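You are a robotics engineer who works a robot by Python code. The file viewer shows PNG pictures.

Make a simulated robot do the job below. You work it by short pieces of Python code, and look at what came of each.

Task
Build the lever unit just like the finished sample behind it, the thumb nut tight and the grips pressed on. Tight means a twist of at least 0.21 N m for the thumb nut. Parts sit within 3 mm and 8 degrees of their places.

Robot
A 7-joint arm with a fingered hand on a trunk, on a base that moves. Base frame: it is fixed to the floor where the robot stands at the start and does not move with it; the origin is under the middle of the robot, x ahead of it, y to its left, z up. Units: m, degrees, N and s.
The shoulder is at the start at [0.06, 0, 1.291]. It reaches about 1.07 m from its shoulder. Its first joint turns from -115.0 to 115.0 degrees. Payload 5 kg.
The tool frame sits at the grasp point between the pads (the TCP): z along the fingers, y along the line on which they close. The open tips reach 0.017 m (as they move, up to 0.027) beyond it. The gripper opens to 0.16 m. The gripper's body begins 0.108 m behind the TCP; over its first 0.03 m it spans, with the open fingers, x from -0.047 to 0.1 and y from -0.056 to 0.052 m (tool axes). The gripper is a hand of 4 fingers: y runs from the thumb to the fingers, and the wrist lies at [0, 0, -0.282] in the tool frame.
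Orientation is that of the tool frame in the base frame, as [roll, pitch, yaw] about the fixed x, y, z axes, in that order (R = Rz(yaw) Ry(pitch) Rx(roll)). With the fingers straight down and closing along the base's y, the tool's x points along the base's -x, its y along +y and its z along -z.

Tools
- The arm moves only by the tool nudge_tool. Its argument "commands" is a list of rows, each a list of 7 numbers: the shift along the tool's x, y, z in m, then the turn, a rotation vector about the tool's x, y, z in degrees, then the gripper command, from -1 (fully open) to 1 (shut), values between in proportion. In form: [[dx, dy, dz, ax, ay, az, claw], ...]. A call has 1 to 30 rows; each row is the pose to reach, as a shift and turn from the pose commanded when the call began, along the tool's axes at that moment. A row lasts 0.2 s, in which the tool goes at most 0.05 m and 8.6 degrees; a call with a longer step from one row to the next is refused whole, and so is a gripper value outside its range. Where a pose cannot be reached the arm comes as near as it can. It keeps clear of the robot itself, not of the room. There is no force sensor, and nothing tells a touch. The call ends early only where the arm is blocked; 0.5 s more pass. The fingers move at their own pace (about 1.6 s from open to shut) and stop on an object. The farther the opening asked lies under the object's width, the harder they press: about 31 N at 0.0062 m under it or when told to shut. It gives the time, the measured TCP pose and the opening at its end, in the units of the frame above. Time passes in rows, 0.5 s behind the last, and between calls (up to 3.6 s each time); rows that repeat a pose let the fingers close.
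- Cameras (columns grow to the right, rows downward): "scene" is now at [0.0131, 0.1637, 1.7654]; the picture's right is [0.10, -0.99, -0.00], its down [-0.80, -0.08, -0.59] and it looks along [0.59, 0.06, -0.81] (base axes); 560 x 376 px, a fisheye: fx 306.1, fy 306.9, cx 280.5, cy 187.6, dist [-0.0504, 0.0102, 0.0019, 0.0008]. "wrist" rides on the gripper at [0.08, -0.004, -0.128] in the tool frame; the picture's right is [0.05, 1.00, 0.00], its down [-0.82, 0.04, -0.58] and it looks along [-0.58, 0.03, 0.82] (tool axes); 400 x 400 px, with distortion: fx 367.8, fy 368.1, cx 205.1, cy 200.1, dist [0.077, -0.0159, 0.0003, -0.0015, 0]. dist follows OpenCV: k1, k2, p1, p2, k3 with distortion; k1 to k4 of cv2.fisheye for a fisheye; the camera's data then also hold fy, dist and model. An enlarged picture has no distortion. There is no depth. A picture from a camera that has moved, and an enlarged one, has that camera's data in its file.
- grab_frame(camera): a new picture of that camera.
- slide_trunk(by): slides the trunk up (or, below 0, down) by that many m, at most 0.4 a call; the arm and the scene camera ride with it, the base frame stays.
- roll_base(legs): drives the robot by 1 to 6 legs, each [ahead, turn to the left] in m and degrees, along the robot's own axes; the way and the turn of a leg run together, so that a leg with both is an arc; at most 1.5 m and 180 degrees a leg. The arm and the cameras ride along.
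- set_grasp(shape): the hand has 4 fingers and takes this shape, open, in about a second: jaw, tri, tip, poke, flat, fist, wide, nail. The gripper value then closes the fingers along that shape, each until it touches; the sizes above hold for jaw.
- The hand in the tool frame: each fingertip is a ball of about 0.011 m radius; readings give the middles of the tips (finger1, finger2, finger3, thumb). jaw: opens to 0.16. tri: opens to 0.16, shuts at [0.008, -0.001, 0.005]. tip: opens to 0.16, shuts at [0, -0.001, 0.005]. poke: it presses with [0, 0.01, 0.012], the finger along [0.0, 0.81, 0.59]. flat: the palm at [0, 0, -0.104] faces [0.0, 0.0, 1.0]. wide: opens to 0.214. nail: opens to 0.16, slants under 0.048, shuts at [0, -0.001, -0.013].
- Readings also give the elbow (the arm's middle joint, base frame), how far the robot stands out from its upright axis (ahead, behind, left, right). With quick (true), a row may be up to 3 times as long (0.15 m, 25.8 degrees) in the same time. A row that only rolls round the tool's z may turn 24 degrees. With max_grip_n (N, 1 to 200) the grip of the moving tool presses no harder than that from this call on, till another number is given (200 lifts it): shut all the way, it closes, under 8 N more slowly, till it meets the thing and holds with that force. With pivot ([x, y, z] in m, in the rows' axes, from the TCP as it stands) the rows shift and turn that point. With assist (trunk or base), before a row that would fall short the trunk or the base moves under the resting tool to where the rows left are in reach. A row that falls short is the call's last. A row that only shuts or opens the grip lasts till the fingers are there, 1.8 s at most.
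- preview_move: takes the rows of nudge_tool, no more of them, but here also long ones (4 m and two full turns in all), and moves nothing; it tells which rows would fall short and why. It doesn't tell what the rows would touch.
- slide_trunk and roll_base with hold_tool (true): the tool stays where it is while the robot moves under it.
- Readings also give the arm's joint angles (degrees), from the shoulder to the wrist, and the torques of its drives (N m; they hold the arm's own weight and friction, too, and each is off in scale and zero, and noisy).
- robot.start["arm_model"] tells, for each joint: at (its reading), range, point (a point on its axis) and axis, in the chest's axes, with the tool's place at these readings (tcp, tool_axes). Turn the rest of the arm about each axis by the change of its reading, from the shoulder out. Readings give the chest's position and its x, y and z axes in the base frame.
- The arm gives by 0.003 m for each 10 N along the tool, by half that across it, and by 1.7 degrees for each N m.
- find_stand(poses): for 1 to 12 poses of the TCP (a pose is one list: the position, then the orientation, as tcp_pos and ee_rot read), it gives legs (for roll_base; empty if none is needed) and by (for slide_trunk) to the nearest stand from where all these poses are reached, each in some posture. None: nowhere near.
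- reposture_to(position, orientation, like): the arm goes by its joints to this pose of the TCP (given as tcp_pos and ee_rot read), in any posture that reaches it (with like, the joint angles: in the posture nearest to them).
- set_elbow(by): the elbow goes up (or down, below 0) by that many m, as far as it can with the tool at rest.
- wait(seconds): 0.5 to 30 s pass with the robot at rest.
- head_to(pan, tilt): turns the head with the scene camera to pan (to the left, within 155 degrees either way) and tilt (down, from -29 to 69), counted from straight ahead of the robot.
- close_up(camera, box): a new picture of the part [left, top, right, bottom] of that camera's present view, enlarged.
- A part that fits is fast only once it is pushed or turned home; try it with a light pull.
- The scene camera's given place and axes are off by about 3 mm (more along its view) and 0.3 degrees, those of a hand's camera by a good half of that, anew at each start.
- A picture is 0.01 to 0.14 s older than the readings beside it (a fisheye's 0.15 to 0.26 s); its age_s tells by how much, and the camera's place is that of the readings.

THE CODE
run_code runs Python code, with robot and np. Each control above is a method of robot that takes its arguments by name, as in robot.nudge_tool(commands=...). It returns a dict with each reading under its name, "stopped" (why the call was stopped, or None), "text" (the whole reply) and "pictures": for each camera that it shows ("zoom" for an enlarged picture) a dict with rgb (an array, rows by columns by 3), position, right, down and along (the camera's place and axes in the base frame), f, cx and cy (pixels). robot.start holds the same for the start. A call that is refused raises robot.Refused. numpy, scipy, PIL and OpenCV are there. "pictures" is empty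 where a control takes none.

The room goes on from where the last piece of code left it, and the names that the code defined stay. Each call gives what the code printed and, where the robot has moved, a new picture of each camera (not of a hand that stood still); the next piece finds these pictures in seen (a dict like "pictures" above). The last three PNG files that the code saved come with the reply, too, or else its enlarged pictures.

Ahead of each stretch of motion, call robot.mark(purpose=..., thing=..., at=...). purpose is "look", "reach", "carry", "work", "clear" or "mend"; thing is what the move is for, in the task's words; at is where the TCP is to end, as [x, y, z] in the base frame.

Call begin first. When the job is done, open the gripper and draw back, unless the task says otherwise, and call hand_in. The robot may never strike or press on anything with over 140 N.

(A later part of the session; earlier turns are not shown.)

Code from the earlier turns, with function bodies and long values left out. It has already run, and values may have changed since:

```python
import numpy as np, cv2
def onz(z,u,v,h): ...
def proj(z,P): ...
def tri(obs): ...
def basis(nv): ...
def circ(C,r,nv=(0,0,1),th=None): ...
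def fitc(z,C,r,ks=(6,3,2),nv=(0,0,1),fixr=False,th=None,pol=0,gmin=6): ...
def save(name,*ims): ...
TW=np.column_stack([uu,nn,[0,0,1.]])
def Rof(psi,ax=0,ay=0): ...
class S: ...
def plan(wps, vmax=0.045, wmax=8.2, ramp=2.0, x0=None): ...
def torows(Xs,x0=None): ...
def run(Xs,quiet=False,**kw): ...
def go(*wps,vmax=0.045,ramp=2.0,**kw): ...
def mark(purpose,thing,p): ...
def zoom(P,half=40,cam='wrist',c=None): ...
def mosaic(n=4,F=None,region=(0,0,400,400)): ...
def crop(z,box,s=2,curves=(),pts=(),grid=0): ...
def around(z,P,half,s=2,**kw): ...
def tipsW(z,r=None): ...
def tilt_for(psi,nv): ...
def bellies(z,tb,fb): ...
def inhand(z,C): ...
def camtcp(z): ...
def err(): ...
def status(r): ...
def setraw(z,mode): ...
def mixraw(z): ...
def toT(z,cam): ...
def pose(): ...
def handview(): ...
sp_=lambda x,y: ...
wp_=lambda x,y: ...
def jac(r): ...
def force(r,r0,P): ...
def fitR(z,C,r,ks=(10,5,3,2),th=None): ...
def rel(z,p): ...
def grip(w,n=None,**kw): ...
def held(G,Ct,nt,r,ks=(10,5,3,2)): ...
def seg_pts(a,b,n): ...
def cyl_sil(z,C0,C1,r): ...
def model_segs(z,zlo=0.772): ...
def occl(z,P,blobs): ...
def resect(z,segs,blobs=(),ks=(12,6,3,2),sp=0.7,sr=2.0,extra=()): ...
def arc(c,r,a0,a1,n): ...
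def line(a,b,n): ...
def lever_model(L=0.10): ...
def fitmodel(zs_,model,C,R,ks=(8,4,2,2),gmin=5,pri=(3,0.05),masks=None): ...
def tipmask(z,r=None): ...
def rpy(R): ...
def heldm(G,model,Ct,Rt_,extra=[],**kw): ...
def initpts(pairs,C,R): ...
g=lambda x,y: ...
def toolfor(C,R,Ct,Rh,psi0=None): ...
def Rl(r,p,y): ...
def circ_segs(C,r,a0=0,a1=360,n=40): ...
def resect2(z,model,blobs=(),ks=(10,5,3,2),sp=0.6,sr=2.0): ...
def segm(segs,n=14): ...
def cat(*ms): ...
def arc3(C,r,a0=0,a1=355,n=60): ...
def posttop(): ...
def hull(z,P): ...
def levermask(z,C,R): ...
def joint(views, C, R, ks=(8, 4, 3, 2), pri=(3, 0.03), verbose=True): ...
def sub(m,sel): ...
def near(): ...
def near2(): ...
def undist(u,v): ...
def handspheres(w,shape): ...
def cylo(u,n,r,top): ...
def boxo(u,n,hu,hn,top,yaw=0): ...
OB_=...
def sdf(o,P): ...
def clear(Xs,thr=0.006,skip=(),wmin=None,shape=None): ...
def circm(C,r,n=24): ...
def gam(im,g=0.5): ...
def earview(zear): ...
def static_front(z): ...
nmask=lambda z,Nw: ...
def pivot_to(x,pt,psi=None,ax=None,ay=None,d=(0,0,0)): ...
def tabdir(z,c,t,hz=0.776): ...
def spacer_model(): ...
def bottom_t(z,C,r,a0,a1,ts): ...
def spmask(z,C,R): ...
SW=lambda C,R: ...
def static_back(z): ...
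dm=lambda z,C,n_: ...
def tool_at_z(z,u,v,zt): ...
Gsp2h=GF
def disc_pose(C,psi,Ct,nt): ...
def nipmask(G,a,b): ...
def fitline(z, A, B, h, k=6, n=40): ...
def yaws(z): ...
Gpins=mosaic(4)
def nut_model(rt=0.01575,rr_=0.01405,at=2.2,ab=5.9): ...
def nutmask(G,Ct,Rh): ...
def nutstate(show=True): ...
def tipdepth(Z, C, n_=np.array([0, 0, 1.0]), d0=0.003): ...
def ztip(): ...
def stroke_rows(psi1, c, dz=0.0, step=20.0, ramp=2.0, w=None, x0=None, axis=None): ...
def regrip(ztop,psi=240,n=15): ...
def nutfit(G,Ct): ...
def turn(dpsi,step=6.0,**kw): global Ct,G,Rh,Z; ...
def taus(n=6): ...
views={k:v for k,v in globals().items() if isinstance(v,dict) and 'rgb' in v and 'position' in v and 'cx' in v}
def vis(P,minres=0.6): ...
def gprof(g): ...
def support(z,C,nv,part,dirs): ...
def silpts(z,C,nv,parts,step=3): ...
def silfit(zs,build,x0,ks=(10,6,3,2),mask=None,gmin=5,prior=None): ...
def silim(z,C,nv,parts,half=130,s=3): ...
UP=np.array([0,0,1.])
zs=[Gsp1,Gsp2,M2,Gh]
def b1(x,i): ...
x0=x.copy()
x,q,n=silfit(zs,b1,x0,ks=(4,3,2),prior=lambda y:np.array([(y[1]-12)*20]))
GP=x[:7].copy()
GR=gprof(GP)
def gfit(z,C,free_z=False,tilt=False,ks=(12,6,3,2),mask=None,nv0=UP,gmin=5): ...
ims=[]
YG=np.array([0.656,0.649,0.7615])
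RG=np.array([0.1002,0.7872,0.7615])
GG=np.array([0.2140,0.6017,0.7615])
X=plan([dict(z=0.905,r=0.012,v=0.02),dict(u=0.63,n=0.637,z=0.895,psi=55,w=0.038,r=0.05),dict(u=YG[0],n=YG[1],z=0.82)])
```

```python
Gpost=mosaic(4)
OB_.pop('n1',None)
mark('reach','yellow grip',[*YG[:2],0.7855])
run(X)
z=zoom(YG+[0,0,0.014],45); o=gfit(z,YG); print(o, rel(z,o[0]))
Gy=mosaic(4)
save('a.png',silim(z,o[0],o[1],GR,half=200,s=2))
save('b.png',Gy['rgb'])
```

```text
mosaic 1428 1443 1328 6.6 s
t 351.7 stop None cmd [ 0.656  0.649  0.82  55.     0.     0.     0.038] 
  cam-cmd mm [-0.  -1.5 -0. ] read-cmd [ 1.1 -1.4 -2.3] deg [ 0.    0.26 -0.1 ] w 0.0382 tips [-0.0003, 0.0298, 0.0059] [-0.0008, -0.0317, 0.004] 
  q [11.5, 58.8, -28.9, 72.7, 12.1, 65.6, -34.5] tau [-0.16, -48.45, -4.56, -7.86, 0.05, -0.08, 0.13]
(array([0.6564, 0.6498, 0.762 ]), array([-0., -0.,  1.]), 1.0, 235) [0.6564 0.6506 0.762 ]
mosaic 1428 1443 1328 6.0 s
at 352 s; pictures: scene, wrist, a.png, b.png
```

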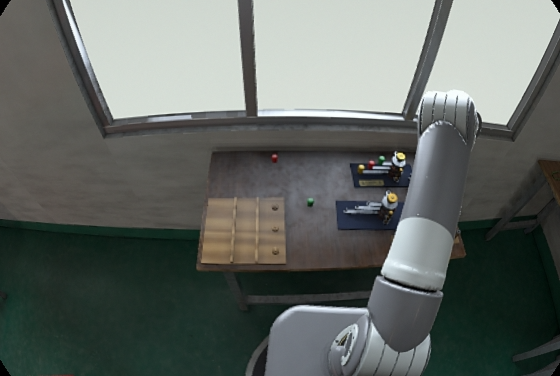

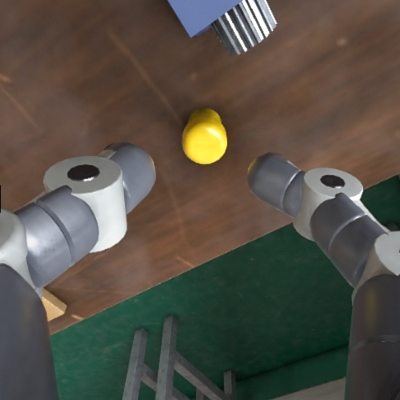

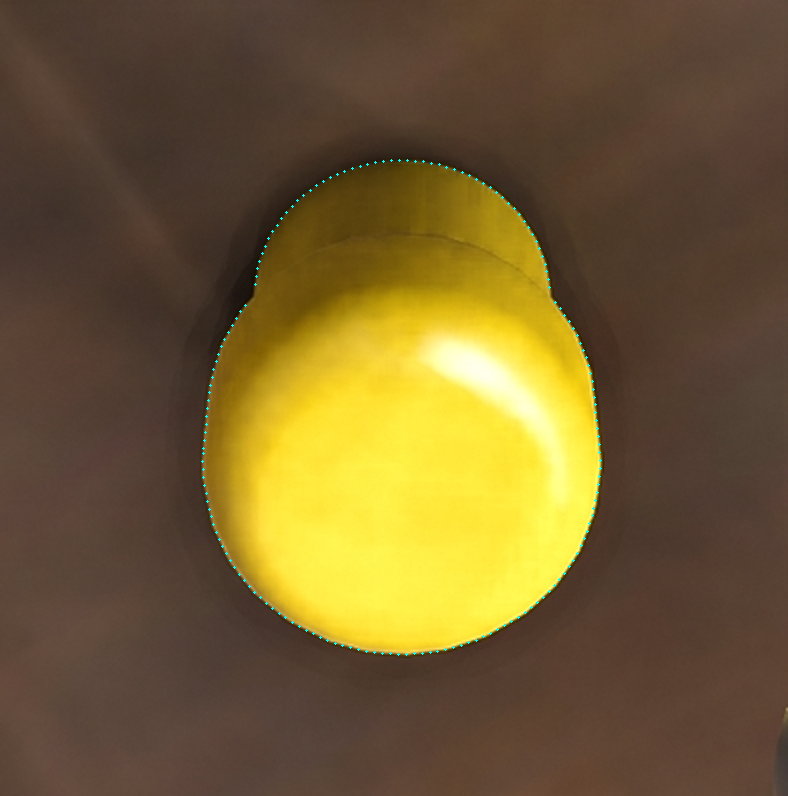

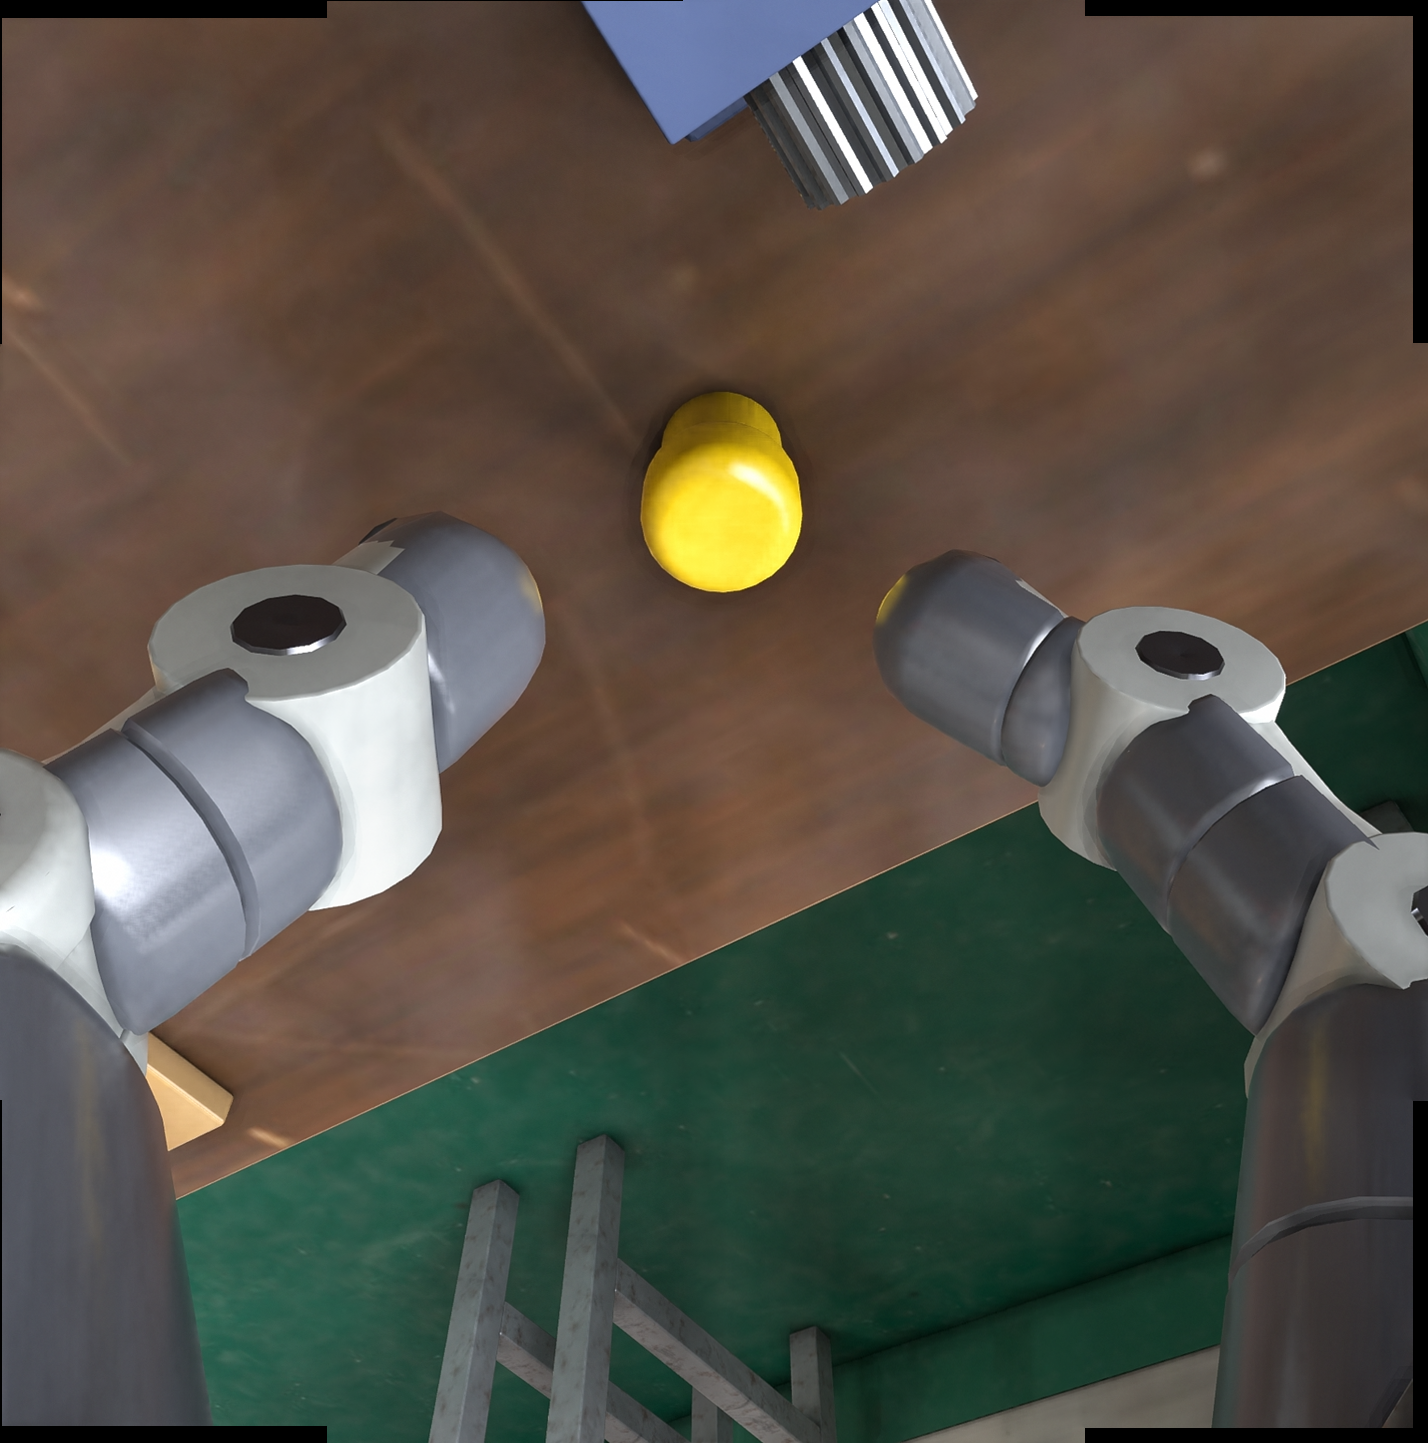

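```python
o=gfit(z,YG,free_z=True); print(o,rel(z,o[0]))
p=rel(z,gfit(z,YG)[0]); p=p-Rof(55)@[0,0.0005,0]
go(dict(u=p[0],n=p[1],z=p[2]+0.0238,w=0.034,v=0.02))
z=near2(); o=gfit(z,YG,free_z=True); print(o,inhand(z,o[0]))
save('a.png',silim(z,o[0],o[1],GR,half=200,s=2))
```

```text
(array([0.6564, 0.6498, 0.762 ]), array([-0., -0.,  1.]), 1.0, 235) [0.6564 0.6506 0.762 ]
t 352.8 stop None cmd [ 0.6561  0.6501  0.7858 55.      0.      0.      0.034 ] 
  cam-cmd mm [-0.1 -0.6 -0.2] read-cmd [ 1.3  0.6 -0.9] deg [-0.03  0.16 -0.11] w 0.0343 tips [0.0001, 0.0264, 0.0048] [-0.0008, -0.0294, 0.0035] 
  q [11.3, 62.2, -29.2, 71.9, 15.2, 63.2, -34.7] tau [-0.83, -49.1, -4.38, -7.25, 0.07, -0.1, 0.16]
(array([0.6572, 0.6495, 0.7613]), array([-0., -0.,  1.]), 1.0, 267) [-0.0011  0.0003  0.0244]
at 353 s; pictures: scene, wrist, a.png
```

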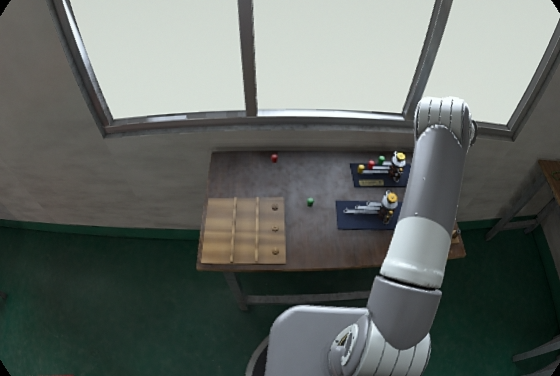

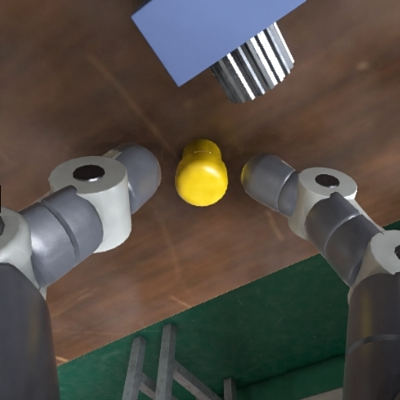

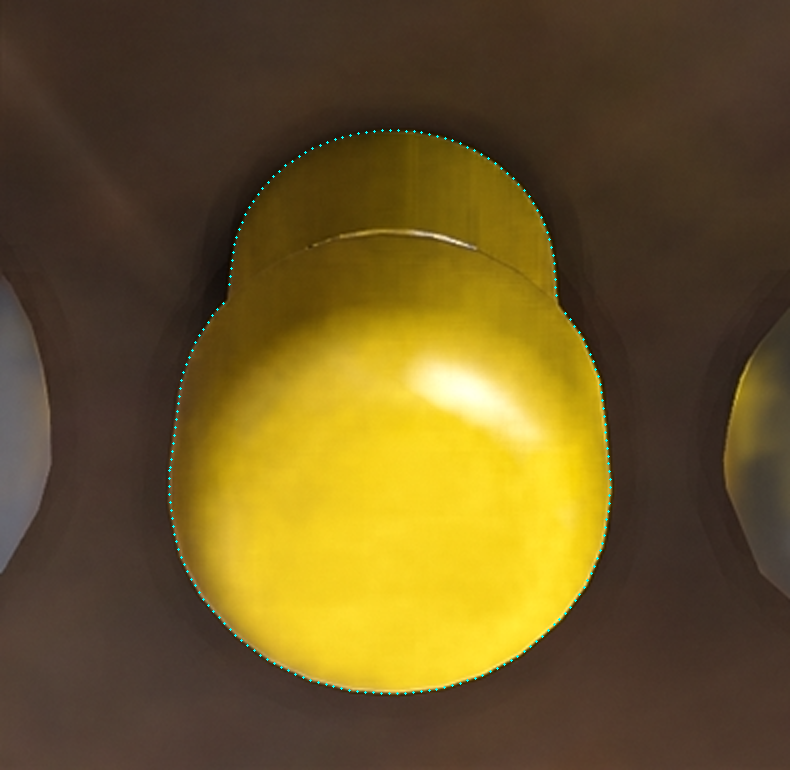

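```python
r=grip(0.0,22)
print(r['fingertips'])
z=near2(); o=gfit(z,o[0],free_z=True,tilt=True); print(o,inhand(z,o[0]),z['Rt'].T@o[1])
save('a.png',silim(z,o[0],o[1],GR,half=200,s=2))
```

```text
t 354.3 stop None cmd [ 0.6561  0.6501  0.7858 55.      0.      0.      0.    ] 
  cam-cmd mm [-0.3 -0.5 -0.1] read-cmd [ 1.2  0.7 -0.8] deg [ 0.    0.12 -0.1 ] w 0.0183 tips [0.0003, 0.019, 0.0057] [0.0005, -0.0196, 0.0034] 
  q [11.3, 62.1, -29.2, 72.0, 15.2, 63.1, -34.6] tau [-0.09, -48.46, -4.59, -7.24, 0.03, -0.06, 0.12]
[[0.03, 0.1125, -0.006], [0.0003, 0.019, 0.0057], [-0.0297, 0.1131, -0.0048], [0.0005, -0.0196, 0.0034]]
(array([0.6595, 0.6484, 0.7563]), array([ 0.1186, -0.0499,  0.9917]), 0.91, 187) [-0.0037  0.0008  0.0295] [-0.1249  0.0267 -0.9918]
at 354 s; pictures: scene, wrist, a.png
```

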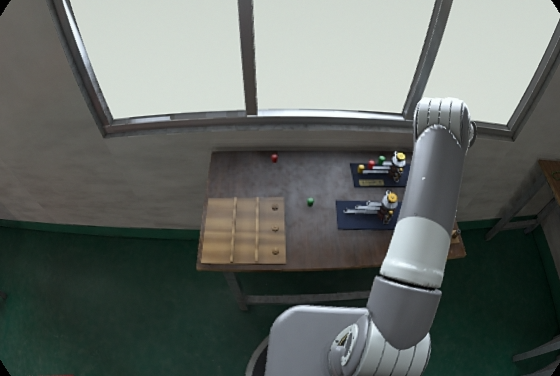

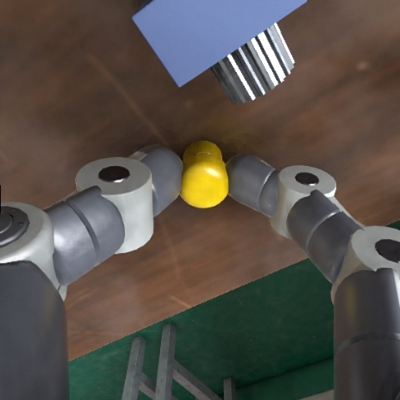

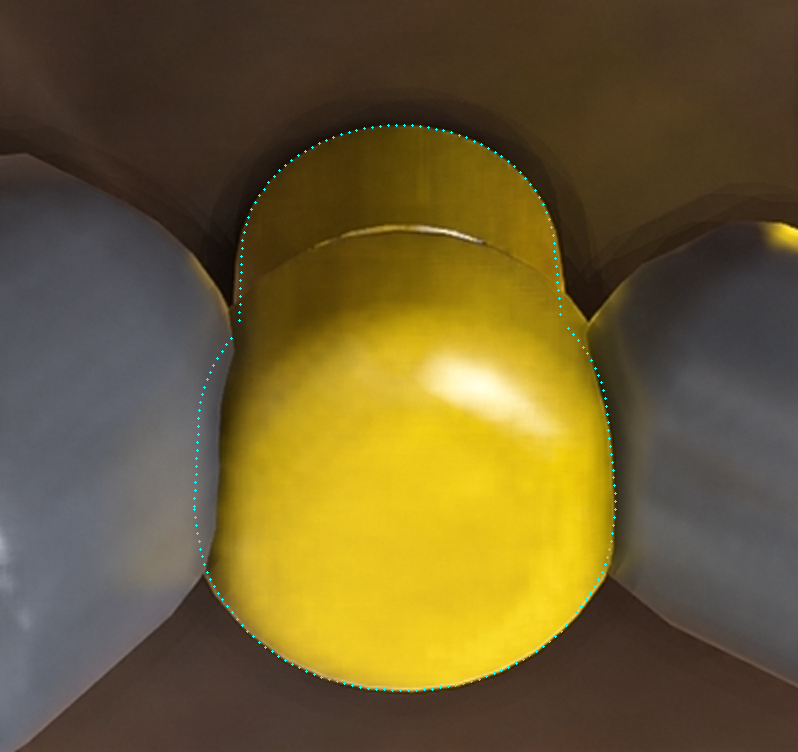

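```python
def tmask(z,p):
    m=np.ones(len(p),bool); T=tipsW(z)
    for P,R in ((T[1],0.0135),(T[3],0.0160)):
        c=proj(z,P); rr=R*z['f']/((P-z['position'])@z['along']); m&=np.linalg.norm(p-c,axis=1)>rr
    return m
def gheld(z,c0=(0,0.0005,0.024),tilt=True,free_z=True,ks=(12,6,3,2)):
    C=z['tcp']+z['Rt']@np.array(c0); o=gfit(z,C,mask=tmask,nv0=-z['Rt'][:,2],ks=ks)
    o=gfit(z,o[0],free_z=free_z,tilt=tilt,mask=tmask,nv0=-z['Rt'][:,2],ks=(4,3,2))
    print('bottom in hand mm',(inhand(z,o[0])*1e3).round(2),'axis tilt deg',np.degrees((z['Rt'].T@o[1])[:2]).round(1),'T',o[0],o[2:]); return o
o=gheld(z); o2=gheld(z,tilt=False); o3=gheld(z,tilt=True,free_z=False)
save('a.png',silim(z,o[0],o[1],GR,half=200,s=2))
OB_.pop('yellow',None); S.sq=1
PL=np.array([0.3232,0.5648,0.779])
X=plan([dict(z=0.915,u=0.645,n=0.644,r=0.05,v=0.035),dict(u=0.36,n=0.575,z=0.915,psi=90,r=0.05),dict(u=PL[0],n=PL[1],z=0.779+0.024+0.032)])
clear(X,0.015,wmin=0.02); print(X.round(3))
```

```text
bottom in hand mm [-0.95  0.74 22.43] axis tilt deg [1.2 1.1] T [0.6572 0.6499 0.7634] (1.0, 135)
bottom in hand mm [-1.48  0.82 23.7 ] axis tilt deg [0. 0.] T [0.6577 0.6497 0.7621] (0.86, 109)
bottom in hand mm [-1.59  0.77 24.  ] axis tilt deg [-0.4  1.1] T [0.6577 0.6496 0.7618] (1.0, 134)
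clear: {'table': (np.float64(14.0), 't0', 0.0)} rows 14
[[ 0.655  0.65   0.794 55.     0.     0.     0.   ]
 [ 0.653  0.649  0.818 55.     0.     0.     0.   ]
 [ 0.65   0.647  0.852 55.     0.     0.     0.   ]
 [ 0.645  0.645  0.886 55.33   0.     0.     0.   ]
 [ 0.619  0.638  0.912 58.238  0.     0.     0.   ]
 [ 0.578  0.628  0.915 63.269  0.     0.     0.   ]
 [ 0.535  0.617  0.915 68.463  0.     0.     0.   ]
 [ 0.493  0.607  0.915 73.656  0.     0.     0.   ]
 [ 0.451  0.597  0.915 78.849  0.     0.     0.   ]
 [ 0.409  0.587  0.915 84.043  0.     0.     0.   ]
 [ 0.368  0.577  0.905 88.482  0.     0.     0.   ]
 [ 0.341  0.57   0.873 90.     0.     0.     0.   ]
 [ 0.328  0.566  0.844 90.     0.     0.     0.   ]
 [ 0.323  0.565  0.835 90.     0.     0.     0.   ]]
at 354 s; pictures: a.png
```

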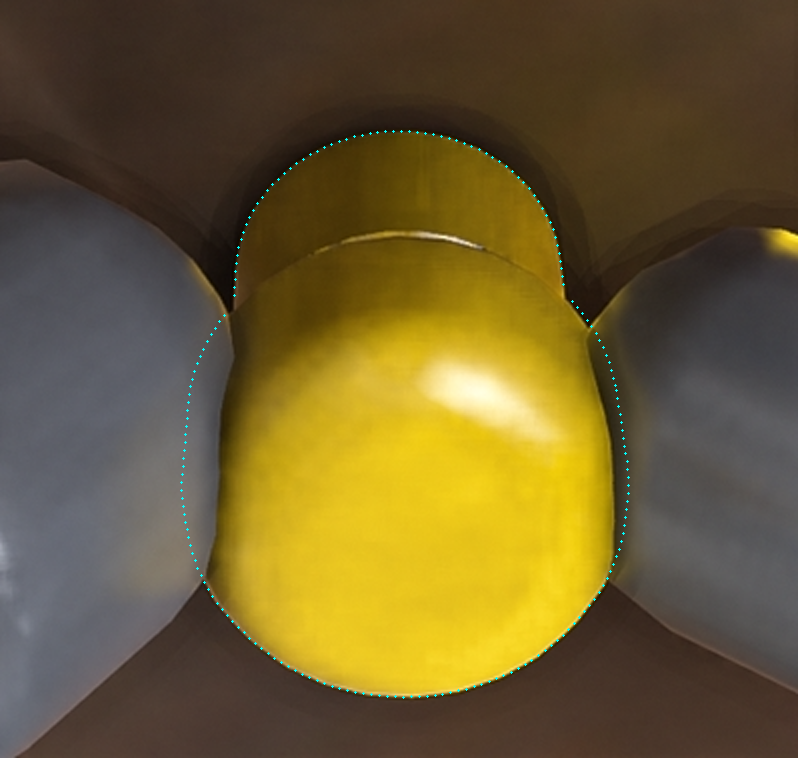

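```python
X=plan([dict(z=0.915,u=0.648,n=0.646,r=0.05,v=0.035),dict(u=0.36,n=0.575,z=0.915,psi=90,r=0.05),dict(u=PL[0],n=PL[1],z=0.8415)])
mark('carry','yellow grip',[PL[0],PL[1],0.803])
run(X)
z=toT(robot.close_up(camera='wrist',box=[150,80,260,220])['pictures']['zoom'],'wrist')
o=gheld(z); o2=gheld(z,tilt=False); o3=gheld(z,tilt=True,free_z=False)
Gpl=mosaic(4)
save('a.png',crop(z,(0,0,400,400),2,curves=[circ(PL+[0,0,0.01],0.003),circ(PL,0.003)],grid=20))
save('b.png',Gpl['rgb'])
```

```text
t 357.4 stop None cmd [ 0.3232  0.5648  0.8415 90.      0.      0.      0.    ] 
  cam-cmd mm [-1.   1.  -1.1] read-cmd [-0.6  0.5 -1.9] deg [-0.34 -0.09 -0.1 ] w 0.0182 tips [0.0003, 0.019, 0.0057] [0.0005, -0.0196, 0.0034] 
  q [-19.9, 33.0, -22.7, 116.9, 11.3, 39.9, -34.1] tau [-0.69, -34.61, -2.56, -6.0, 0.01, 0.02, 0.08]
bottom in hand mm [-0.89  0.72 22.49] axis tilt deg [1.  1.2] T [0.3236 0.5659 0.8185] (0.99, 93)
bottom in hand mm [-1.42  0.82 23.7 ] axis tilt deg [0. 0.] T [0.3242 0.566  0.8172] (0.82, 84)
bottom in hand mm [-1.51  0.75 24.  ] axis tilt deg [-0.6  1.3] T [0.3242 0.566  0.817 ] (0.99, 94)
mosaic 1428 1443 1328 5.7 s
at 357 s; pictures: scene, wrist, a.png, b.png
```

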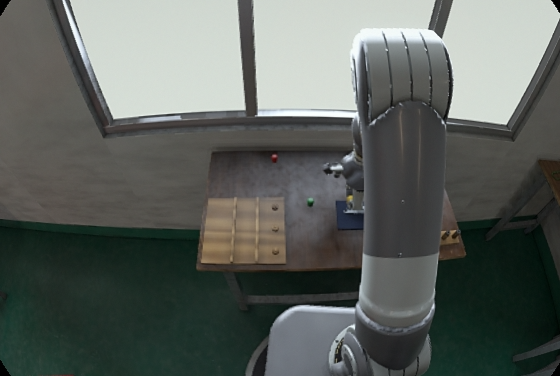

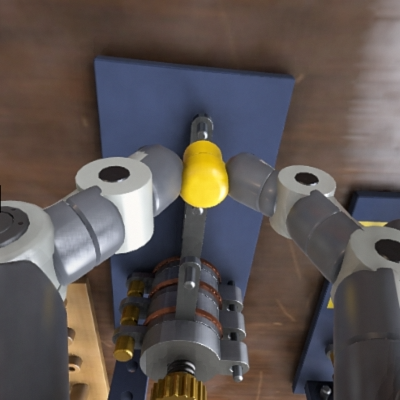

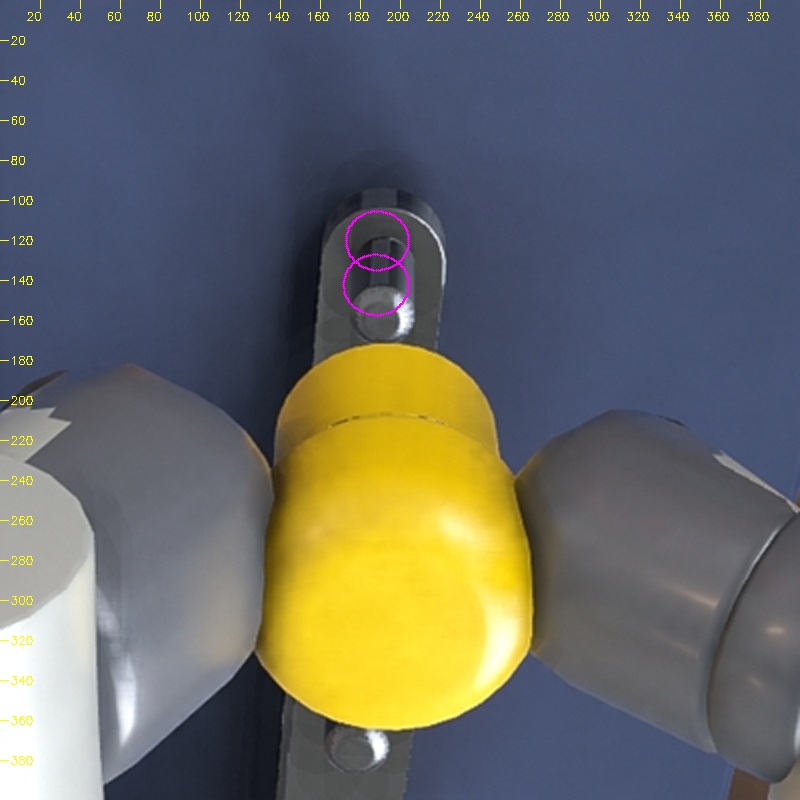

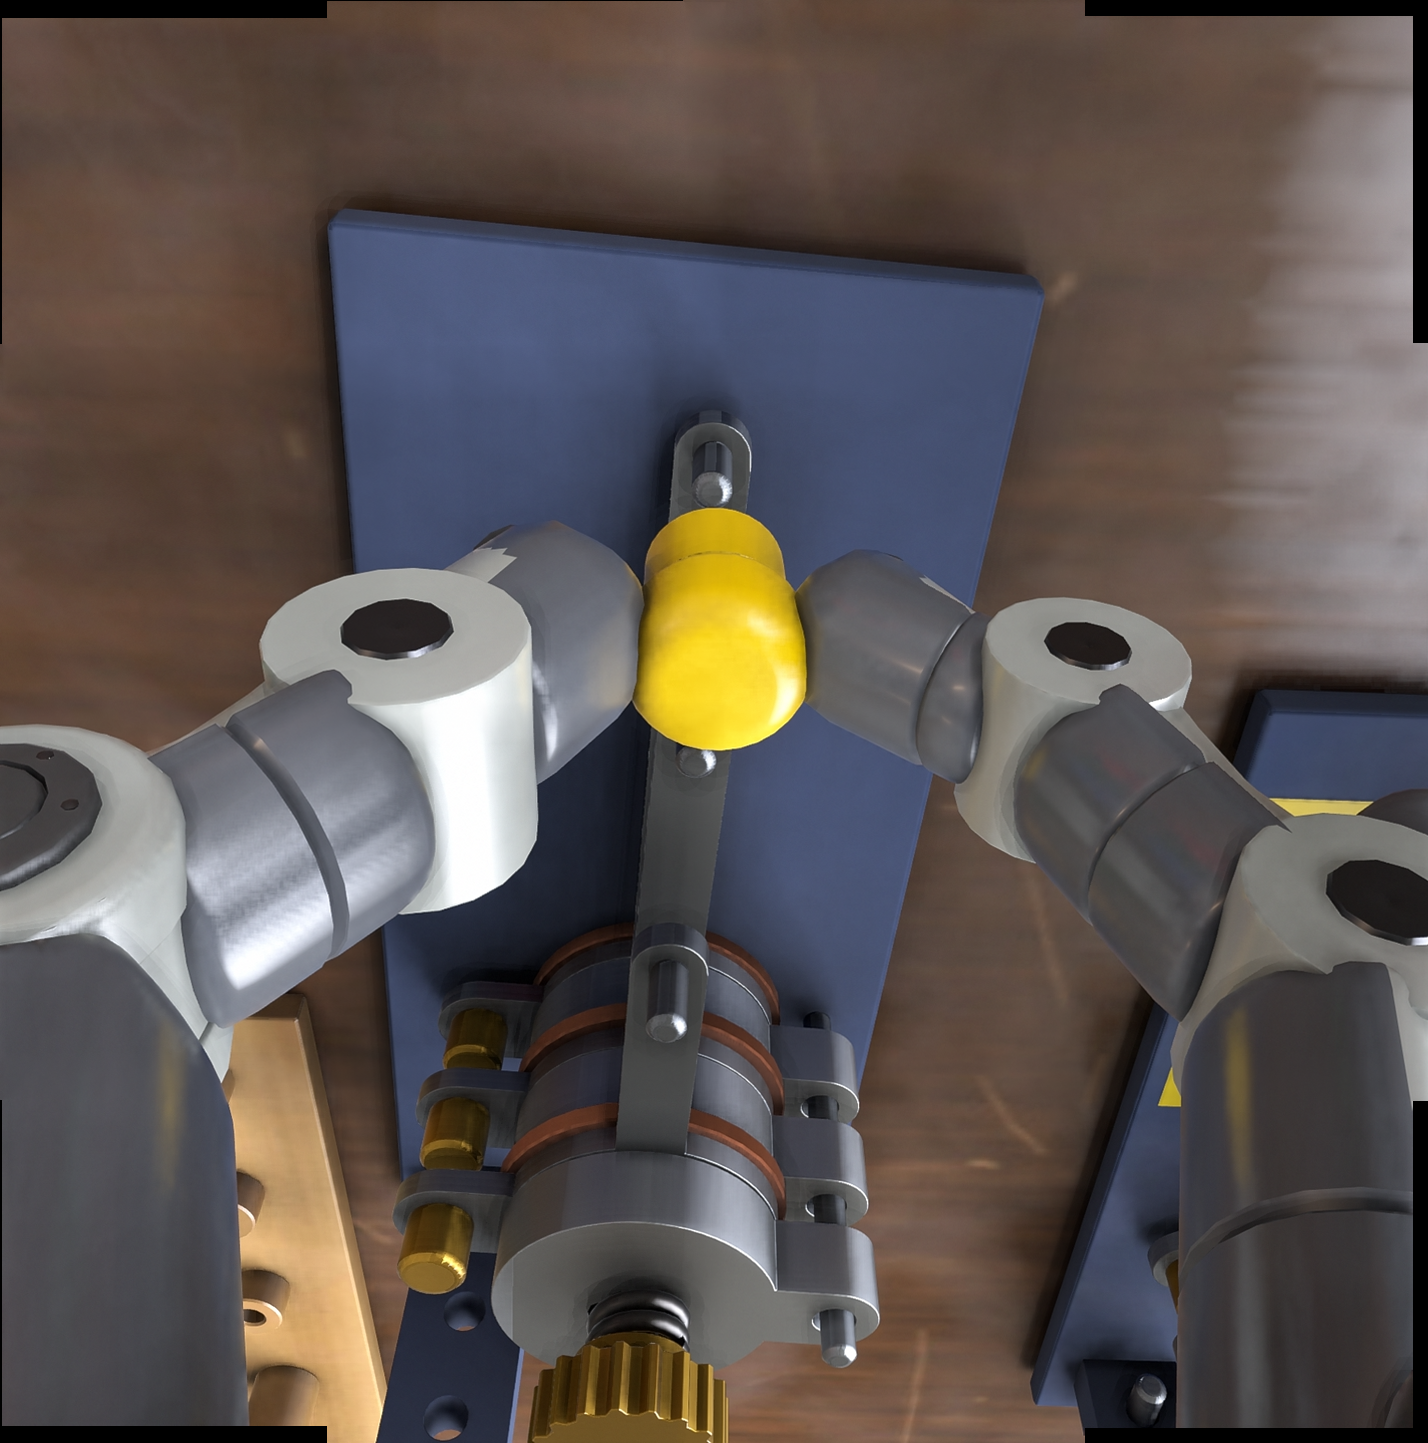

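```python
zp=zoom(PL+[0.003,0,0.005],22)
ln,out=yaws(Gpl)
save('a.png',crop(zp,(0,0,400,400),2.5,grid=20))
print(zp['f'],zp['tcp'],zp['position'])
```

```text
3354.8 [0.3227 0.5653 0.841 ] [0.2407 0.5632 0.9693]
at 357 s; pictures: a.png
```

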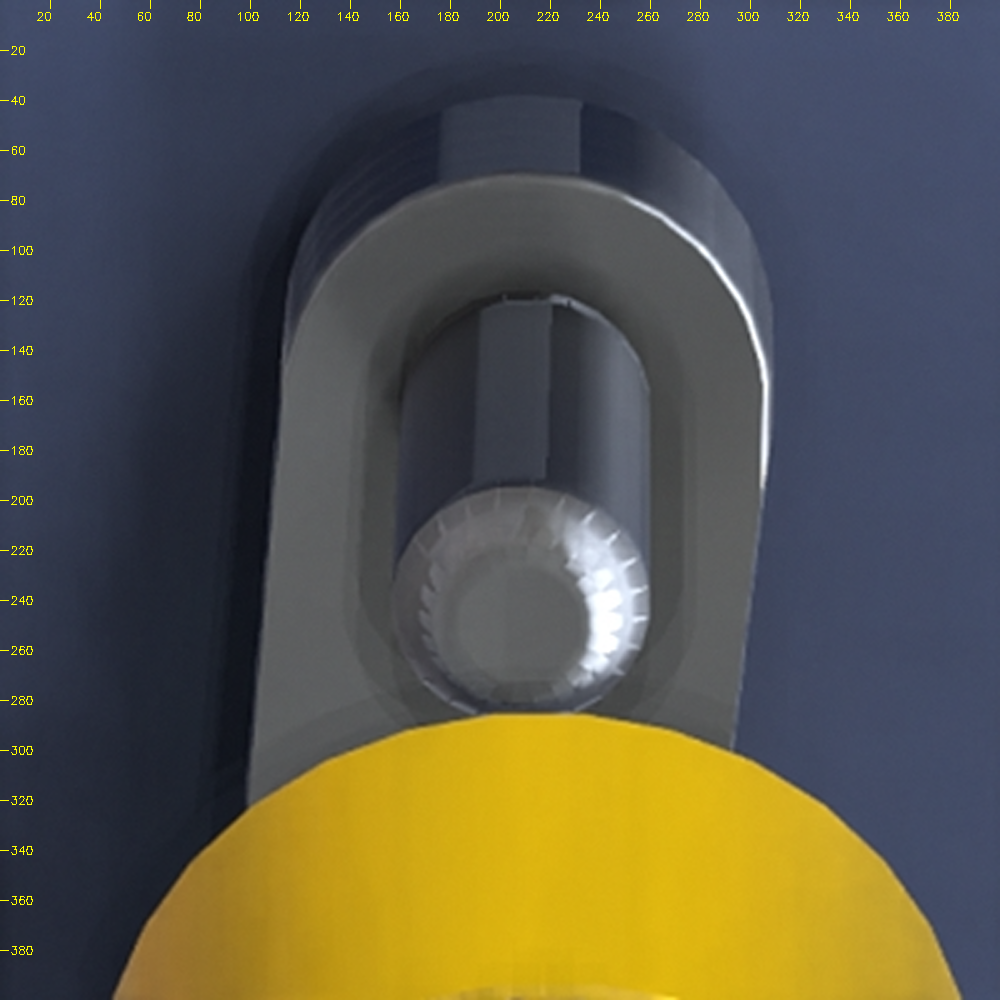

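```python
C=onz(zp,210,165,0.779); print(C)
a,b,_=basis(UP); print(a,b)
ang=lambda d: np.arctan2(np.array(d)@b,np.array(d)@a)
thf=ang([-1,0,0])+np.radians(np.linspace(-85,85,60))
c1=fitc(zp,C,0.006,th=thf); c2=fitc(zp,C,0.003,th=thf); print(c1,c2)
Ct=onz(zp,208,242,0.7875); c3=fitc(zp,Ct,0.003,th=ang([-1,0,0])+np.radians(np.linspace(-130,130,80))); print(c3)
save('a.png',crop(zp,(60,0,360,320),2.5,curves=[circ(c1[0],c1[1]),circ(c2[0],c2[1]),circ(c3[0],c3[1])]))
# plate edges and lever edges
for nm,A,B,h in [('plate L',(341,290),(353,540),0.7695),('plate R',(1027,320),(978,570),0.7695),('plate end',(380,228),(1000,287),0.7695),
                 ('short L',(631,985),(618,1140),0.8253),('short R',(706,990),(686,1150),0.8253),('med L',(650,765),(638,915),0.8025),('med R',(728,770),(709,920),0.8025)]:
    r_=fitline(Gpl,A,B,h); print(nm,r_[0].round(4),r_[1].round(4),round(r_[2],2),round(r_[3],2))
for nm,uv,h in [('pinL',(713,490),0.789),('pinM',(695,762),0.8125),('pinS',(666,1028),0.8353),('guide',(839,1355),0.847)]: print(nm,onz(Gpl,*uv,h))
```

```text
[0.326  0.5655 0.779 ]
[1. 0. 0.] [0. 1. 0.]
(array([0.3256, 0.5654, 0.779 ]), np.float64(0.005777946997821476), 0.6666666666666667) (array([0.3261, 0.5656, 0.779 ]), np.float64(0.0030676908218034487), 0.5)
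(array([0.327 , 0.5655, 0.7875]), np.float64(0.0030443446883738016), 0.6875)
plate L [0.3058 0.5077 0.7695] [0.3478 0.5056 0.7695] -2.8 0.24
plate R [0.3051 0.6133 0.7695] [0.3481 0.6124 0.7695] -1.21 0.51
plate end [0.2968 0.5154 0.7695] [0.3004 0.6073 0.7695] 87.76 0.31
short L [0.3929 0.556  0.8253] [0.4308 0.5542 0.8253] -2.79 0.09
short R [0.3934 0.5681 0.8253] [0.4329 0.5661 0.8253] -2.83 0.13
med L [0.3675 0.5574 0.8025] [0.3998 0.5558 0.8025] -2.9 0.19
med R [0.3678 0.5702 0.8025] [0.4004 0.5682 0.8025] -3.48 0.08
pinL [0.3262 0.5657 0.789 ]
pinM [0.359  0.5648 0.8125]
pinS [0.3911 0.5621 0.8353]
guide [0.4579 0.5937 0.847 ]
at 357 s; pictures: a.png
```

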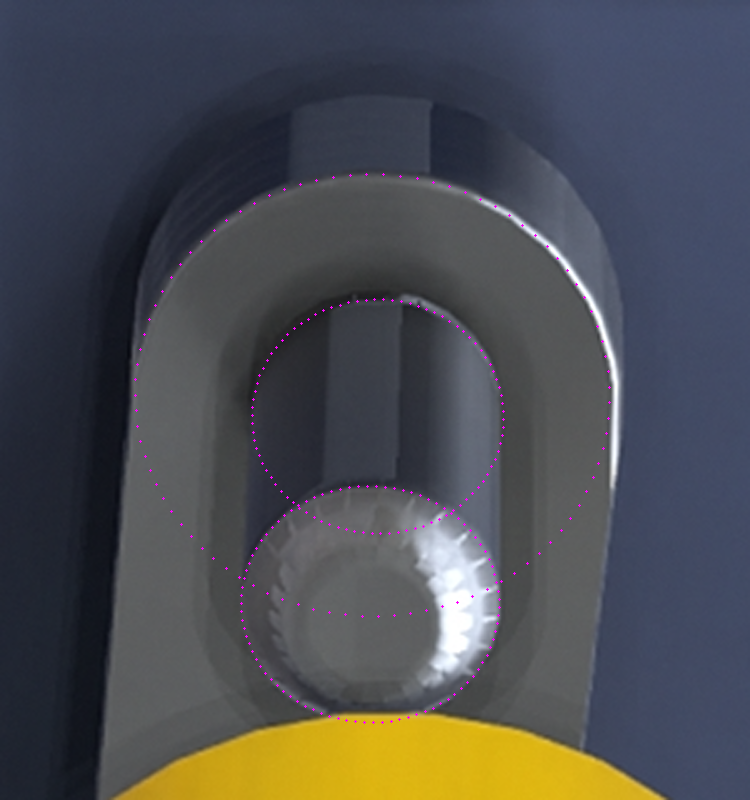

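```python
views={k:v for k,v in globals().items() if isinstance(v,dict) and 'rgb' in v and 'position' in v and 'cx' in v}
print([ (o[0],o[1],o[2]) for o in vis((0.326,0.5655,0.785),2.5)])
print([ (o[0],o[1],o[2]) for o in vis((0.359,0.5648,0.81),2.5)])
```

```text
[('zp', np.float64(16.8), [0.241, 0.563, 0.969]), ('Gpins', np.float64(7.63), [0.323, 0.45, 0.923]), ('Gpl', np.float64(6.65), [0.241, 0.563, 0.969]), ('M2', np.float64(6.36), [0.291, 0.513, 1.06]), ('z', np.float64(5.3), [0.241, 0.563, 0.969]), ('Gsp2h', np.float64(5.14), [0.474, 0.48, 1.019]), ('NV', np.float64(4.65), [0.532, 0.385, 0.948]), ('F2', np.float64(4.51), [0.574, 0.385, 0.943]), ('M1', np.float64(3.62), [0.7, 0.494, 1.07])]
[('zz', np.float64(13.23), [0.334, 0.553, 0.934]), ('Gpins', np.float64(8.26), [0.323, 0.45, 0.923]), ('H1', np.float64(7.25), [0.422, 0.632, 1.013]), ('Gsam2', np.float64(6.71), [0.425, 0.484, 1.019]), ('Gpl', np.float64(6.7), [0.241, 0.563, 0.969]), ('M2', np.float64(6.43), [0.291, 0.513, 1.06]), ('Gsam', np.float64(5.94), [0.468, 0.473, 1.011]), ('Gsp2h', np.float64(5.7), [0.474, 0.48, 1.019]), ('z', np.float64(5.34), [0.241, 0.563, 0.969]), ('NV', np.float64(5.22), [0.532, 0.385, 0.948]), ('M1', np.float64(3.98), [0.7, 0.494, 1.07])]
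at 357 s; pictures: none, as the robot has not moved
```

```python
cur=lambda P:[circ(np.array(P),0.003),circ(np.array(P)+[0,0,0.0095],0.003)]
save('a.png',around(Gpins,(0.34,0.565,0.795),260,2,curves=cur((0.326,0.5655,0.779))+cur((0.359,0.5648,0.8025)),grid=40),around(Gsp2h,(0.34,0.565,0.795),220,2,curves=cur((0.326,0.5655,0.779))+cur((0.359,0.5648,0.8025)),grid=40))
```

```text
at 357 s; pictures: a.png
```

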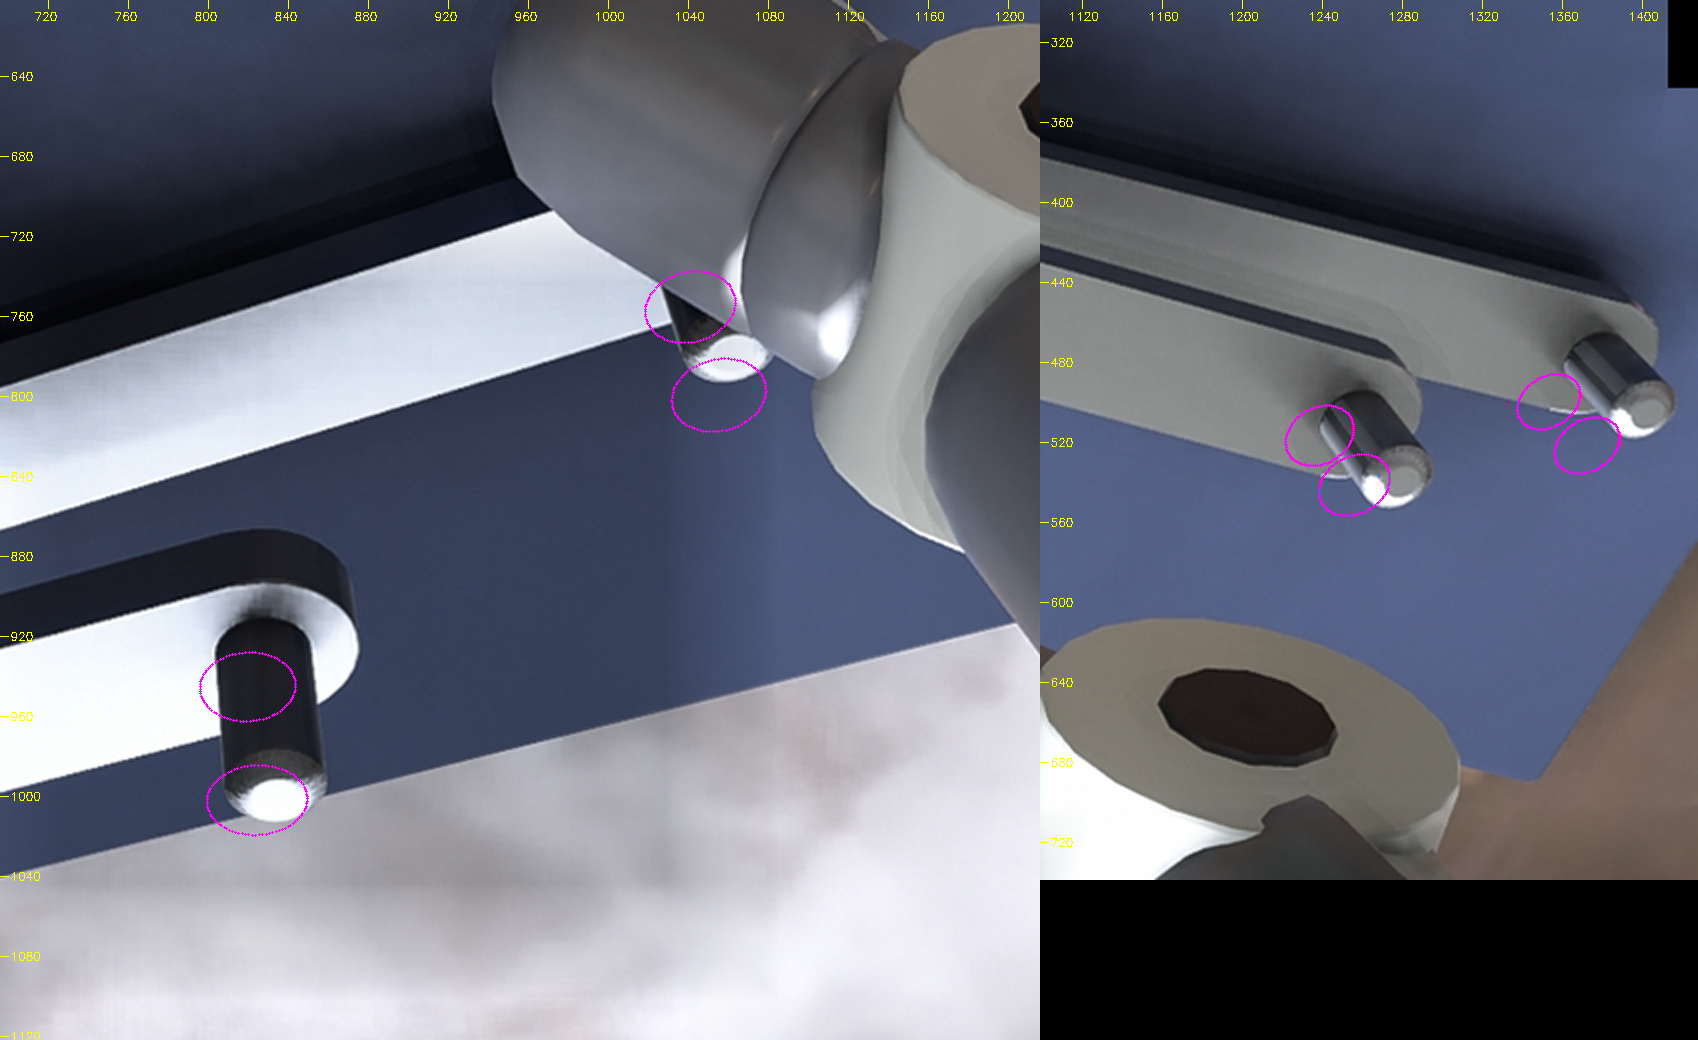

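```python
go(dict(d=[0.0017,-0.0005,-0.0245],v=0.012))
r0=S.r
z=toT(robot.close_up(camera='wrist',box=[160,115,250,215])['pictures']['zoom'],'wrist')
o=gheld(z); o3=gheld(z,tilt=True,free_z=False)
save('a.png',crop(z,(0,0,400,400),2,curves=[circ(np.array([0.3257,0.5655,0.779]),0.0058),circ(o3[0],0.009)],grid=20))
```

```text
t 358.9 stop None cmd [ 0.3249  0.5643  0.817  90.      0.      0.      0.    ] 
  cam-cmd mm [-0.3  0.4  1. ] read-cmd [ 0.6 -0.  -1.5] deg [ 0.11  0.01 -0.1 ] w 0.0182 tips [0.0003, 0.019, 0.0057] [0.0005, -0.0196, 0.0034] 
  q [-17.9, 35.5, -20.7, 117.2, 14.1, 36.0, -35.0] tau [0.59, -34.63, -2.09, -5.56, 0.06, -0.1, 0.08]
bottom in hand mm [-0.9   0.72 22.43] axis tilt deg [1.1 1.2] T [0.3257 0.5653 0.7951] (1.0, 128)
bottom in hand mm [-1.54  0.76 24.  ] axis tilt deg [-0.5  1.3] T [0.3263 0.5653 0.7935] (1.0, 128)
at 359 s; pictures: scene, wrist, a.png
```

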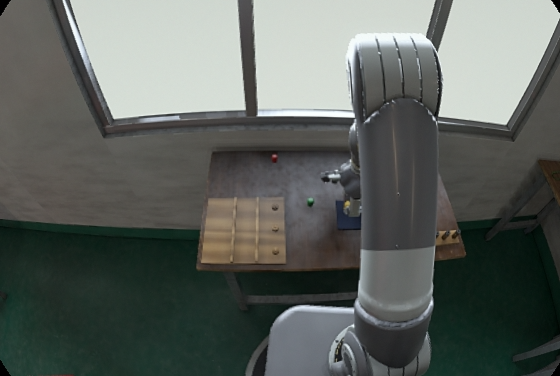

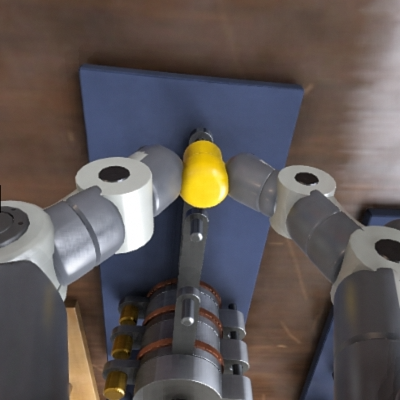

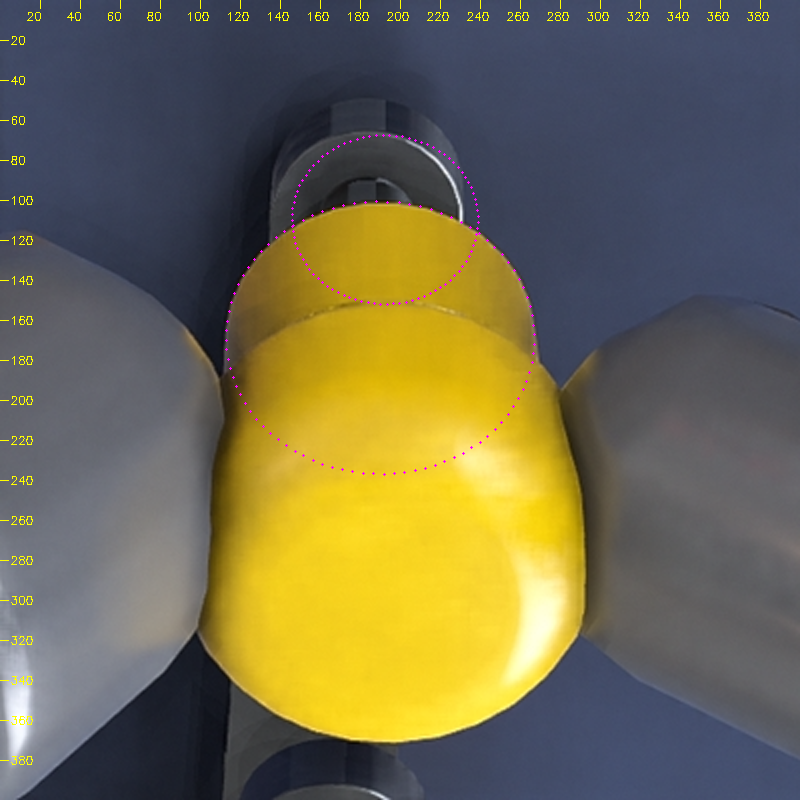

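```python
def endfit(z,C,span=80):
    th=np.pi+np.radians(np.linspace(-span,span,60))
    return fitc(z,C,0.0058,ks=(10,5,2),th=th,fixr=True)
c=endfit(z,np.array([0.3256,0.5646,0.779])); print(c)
d=c[0]-(o[0]+o3[0])/2; print(d)
mark('work','yellow grip',[0.3249,0.5636,0.803])
go(dict(d=[d[0],d[1],-0.002],v=0.003,r=0.001),dict(d=[0,0,-0.007],v=0.003))
print(force(S.r,r0,TW@S.x[:3]))
def gview():
    return toT(robot.close_up(camera='wrist',box=[160,115,250,215])['pictures']['zoom'],'wrist')
z=gview()
o=gheld(z); o3=gheld(z,tilt=True,free_z=False)
save('a.png',crop(z,(0,0,400,400),2,curves=[circ(c[0],0.0058),circ(o3[0],0.009)],grid=20))
```

```text
(array([0.3255, 0.5642, 0.779 ]), 0.0058, 0.7833333333333333)
[-0.0005 -0.001  -0.0153]
t 360.3 stop None cmd [ 0.3244  0.5633  0.808  90.      0.      0.      0.    ] 
  cam-cmd mm [-1.2  0.6  0.6] read-cmd [-0.2 -1.  -2.2] deg [ 0.14 -0.08 -0.16] w 0.0182 tips [0.0003, 0.019, 0.0057] [0.0005, -0.0196, 0.0034] 
  q [-17.4, 36.4, -20.0, 117.4, 15.0, 34.7, -35.0] tau [0.59, -34.28, -3.39, -5.62, 0.11, -0.11, 0.07]
(array([-0.5,  0.7,  0.5]), array([-0.4,  0.2, -1.6, -0.6,  0.2,  0.1, -0.1]))
bottom in hand mm [-0.76  0.76 22.1 ] axis tilt deg [1.4 1.2] T [0.3246 0.5643 0.7862] (1.0, 128)
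bottom in hand mm [-1.54  0.79 24.  ] axis tilt deg [-0.5  1.3] T [0.3254 0.5644 0.7843] (1.0, 130)
at 360 s; pictures: scene, wrist, a.png
```

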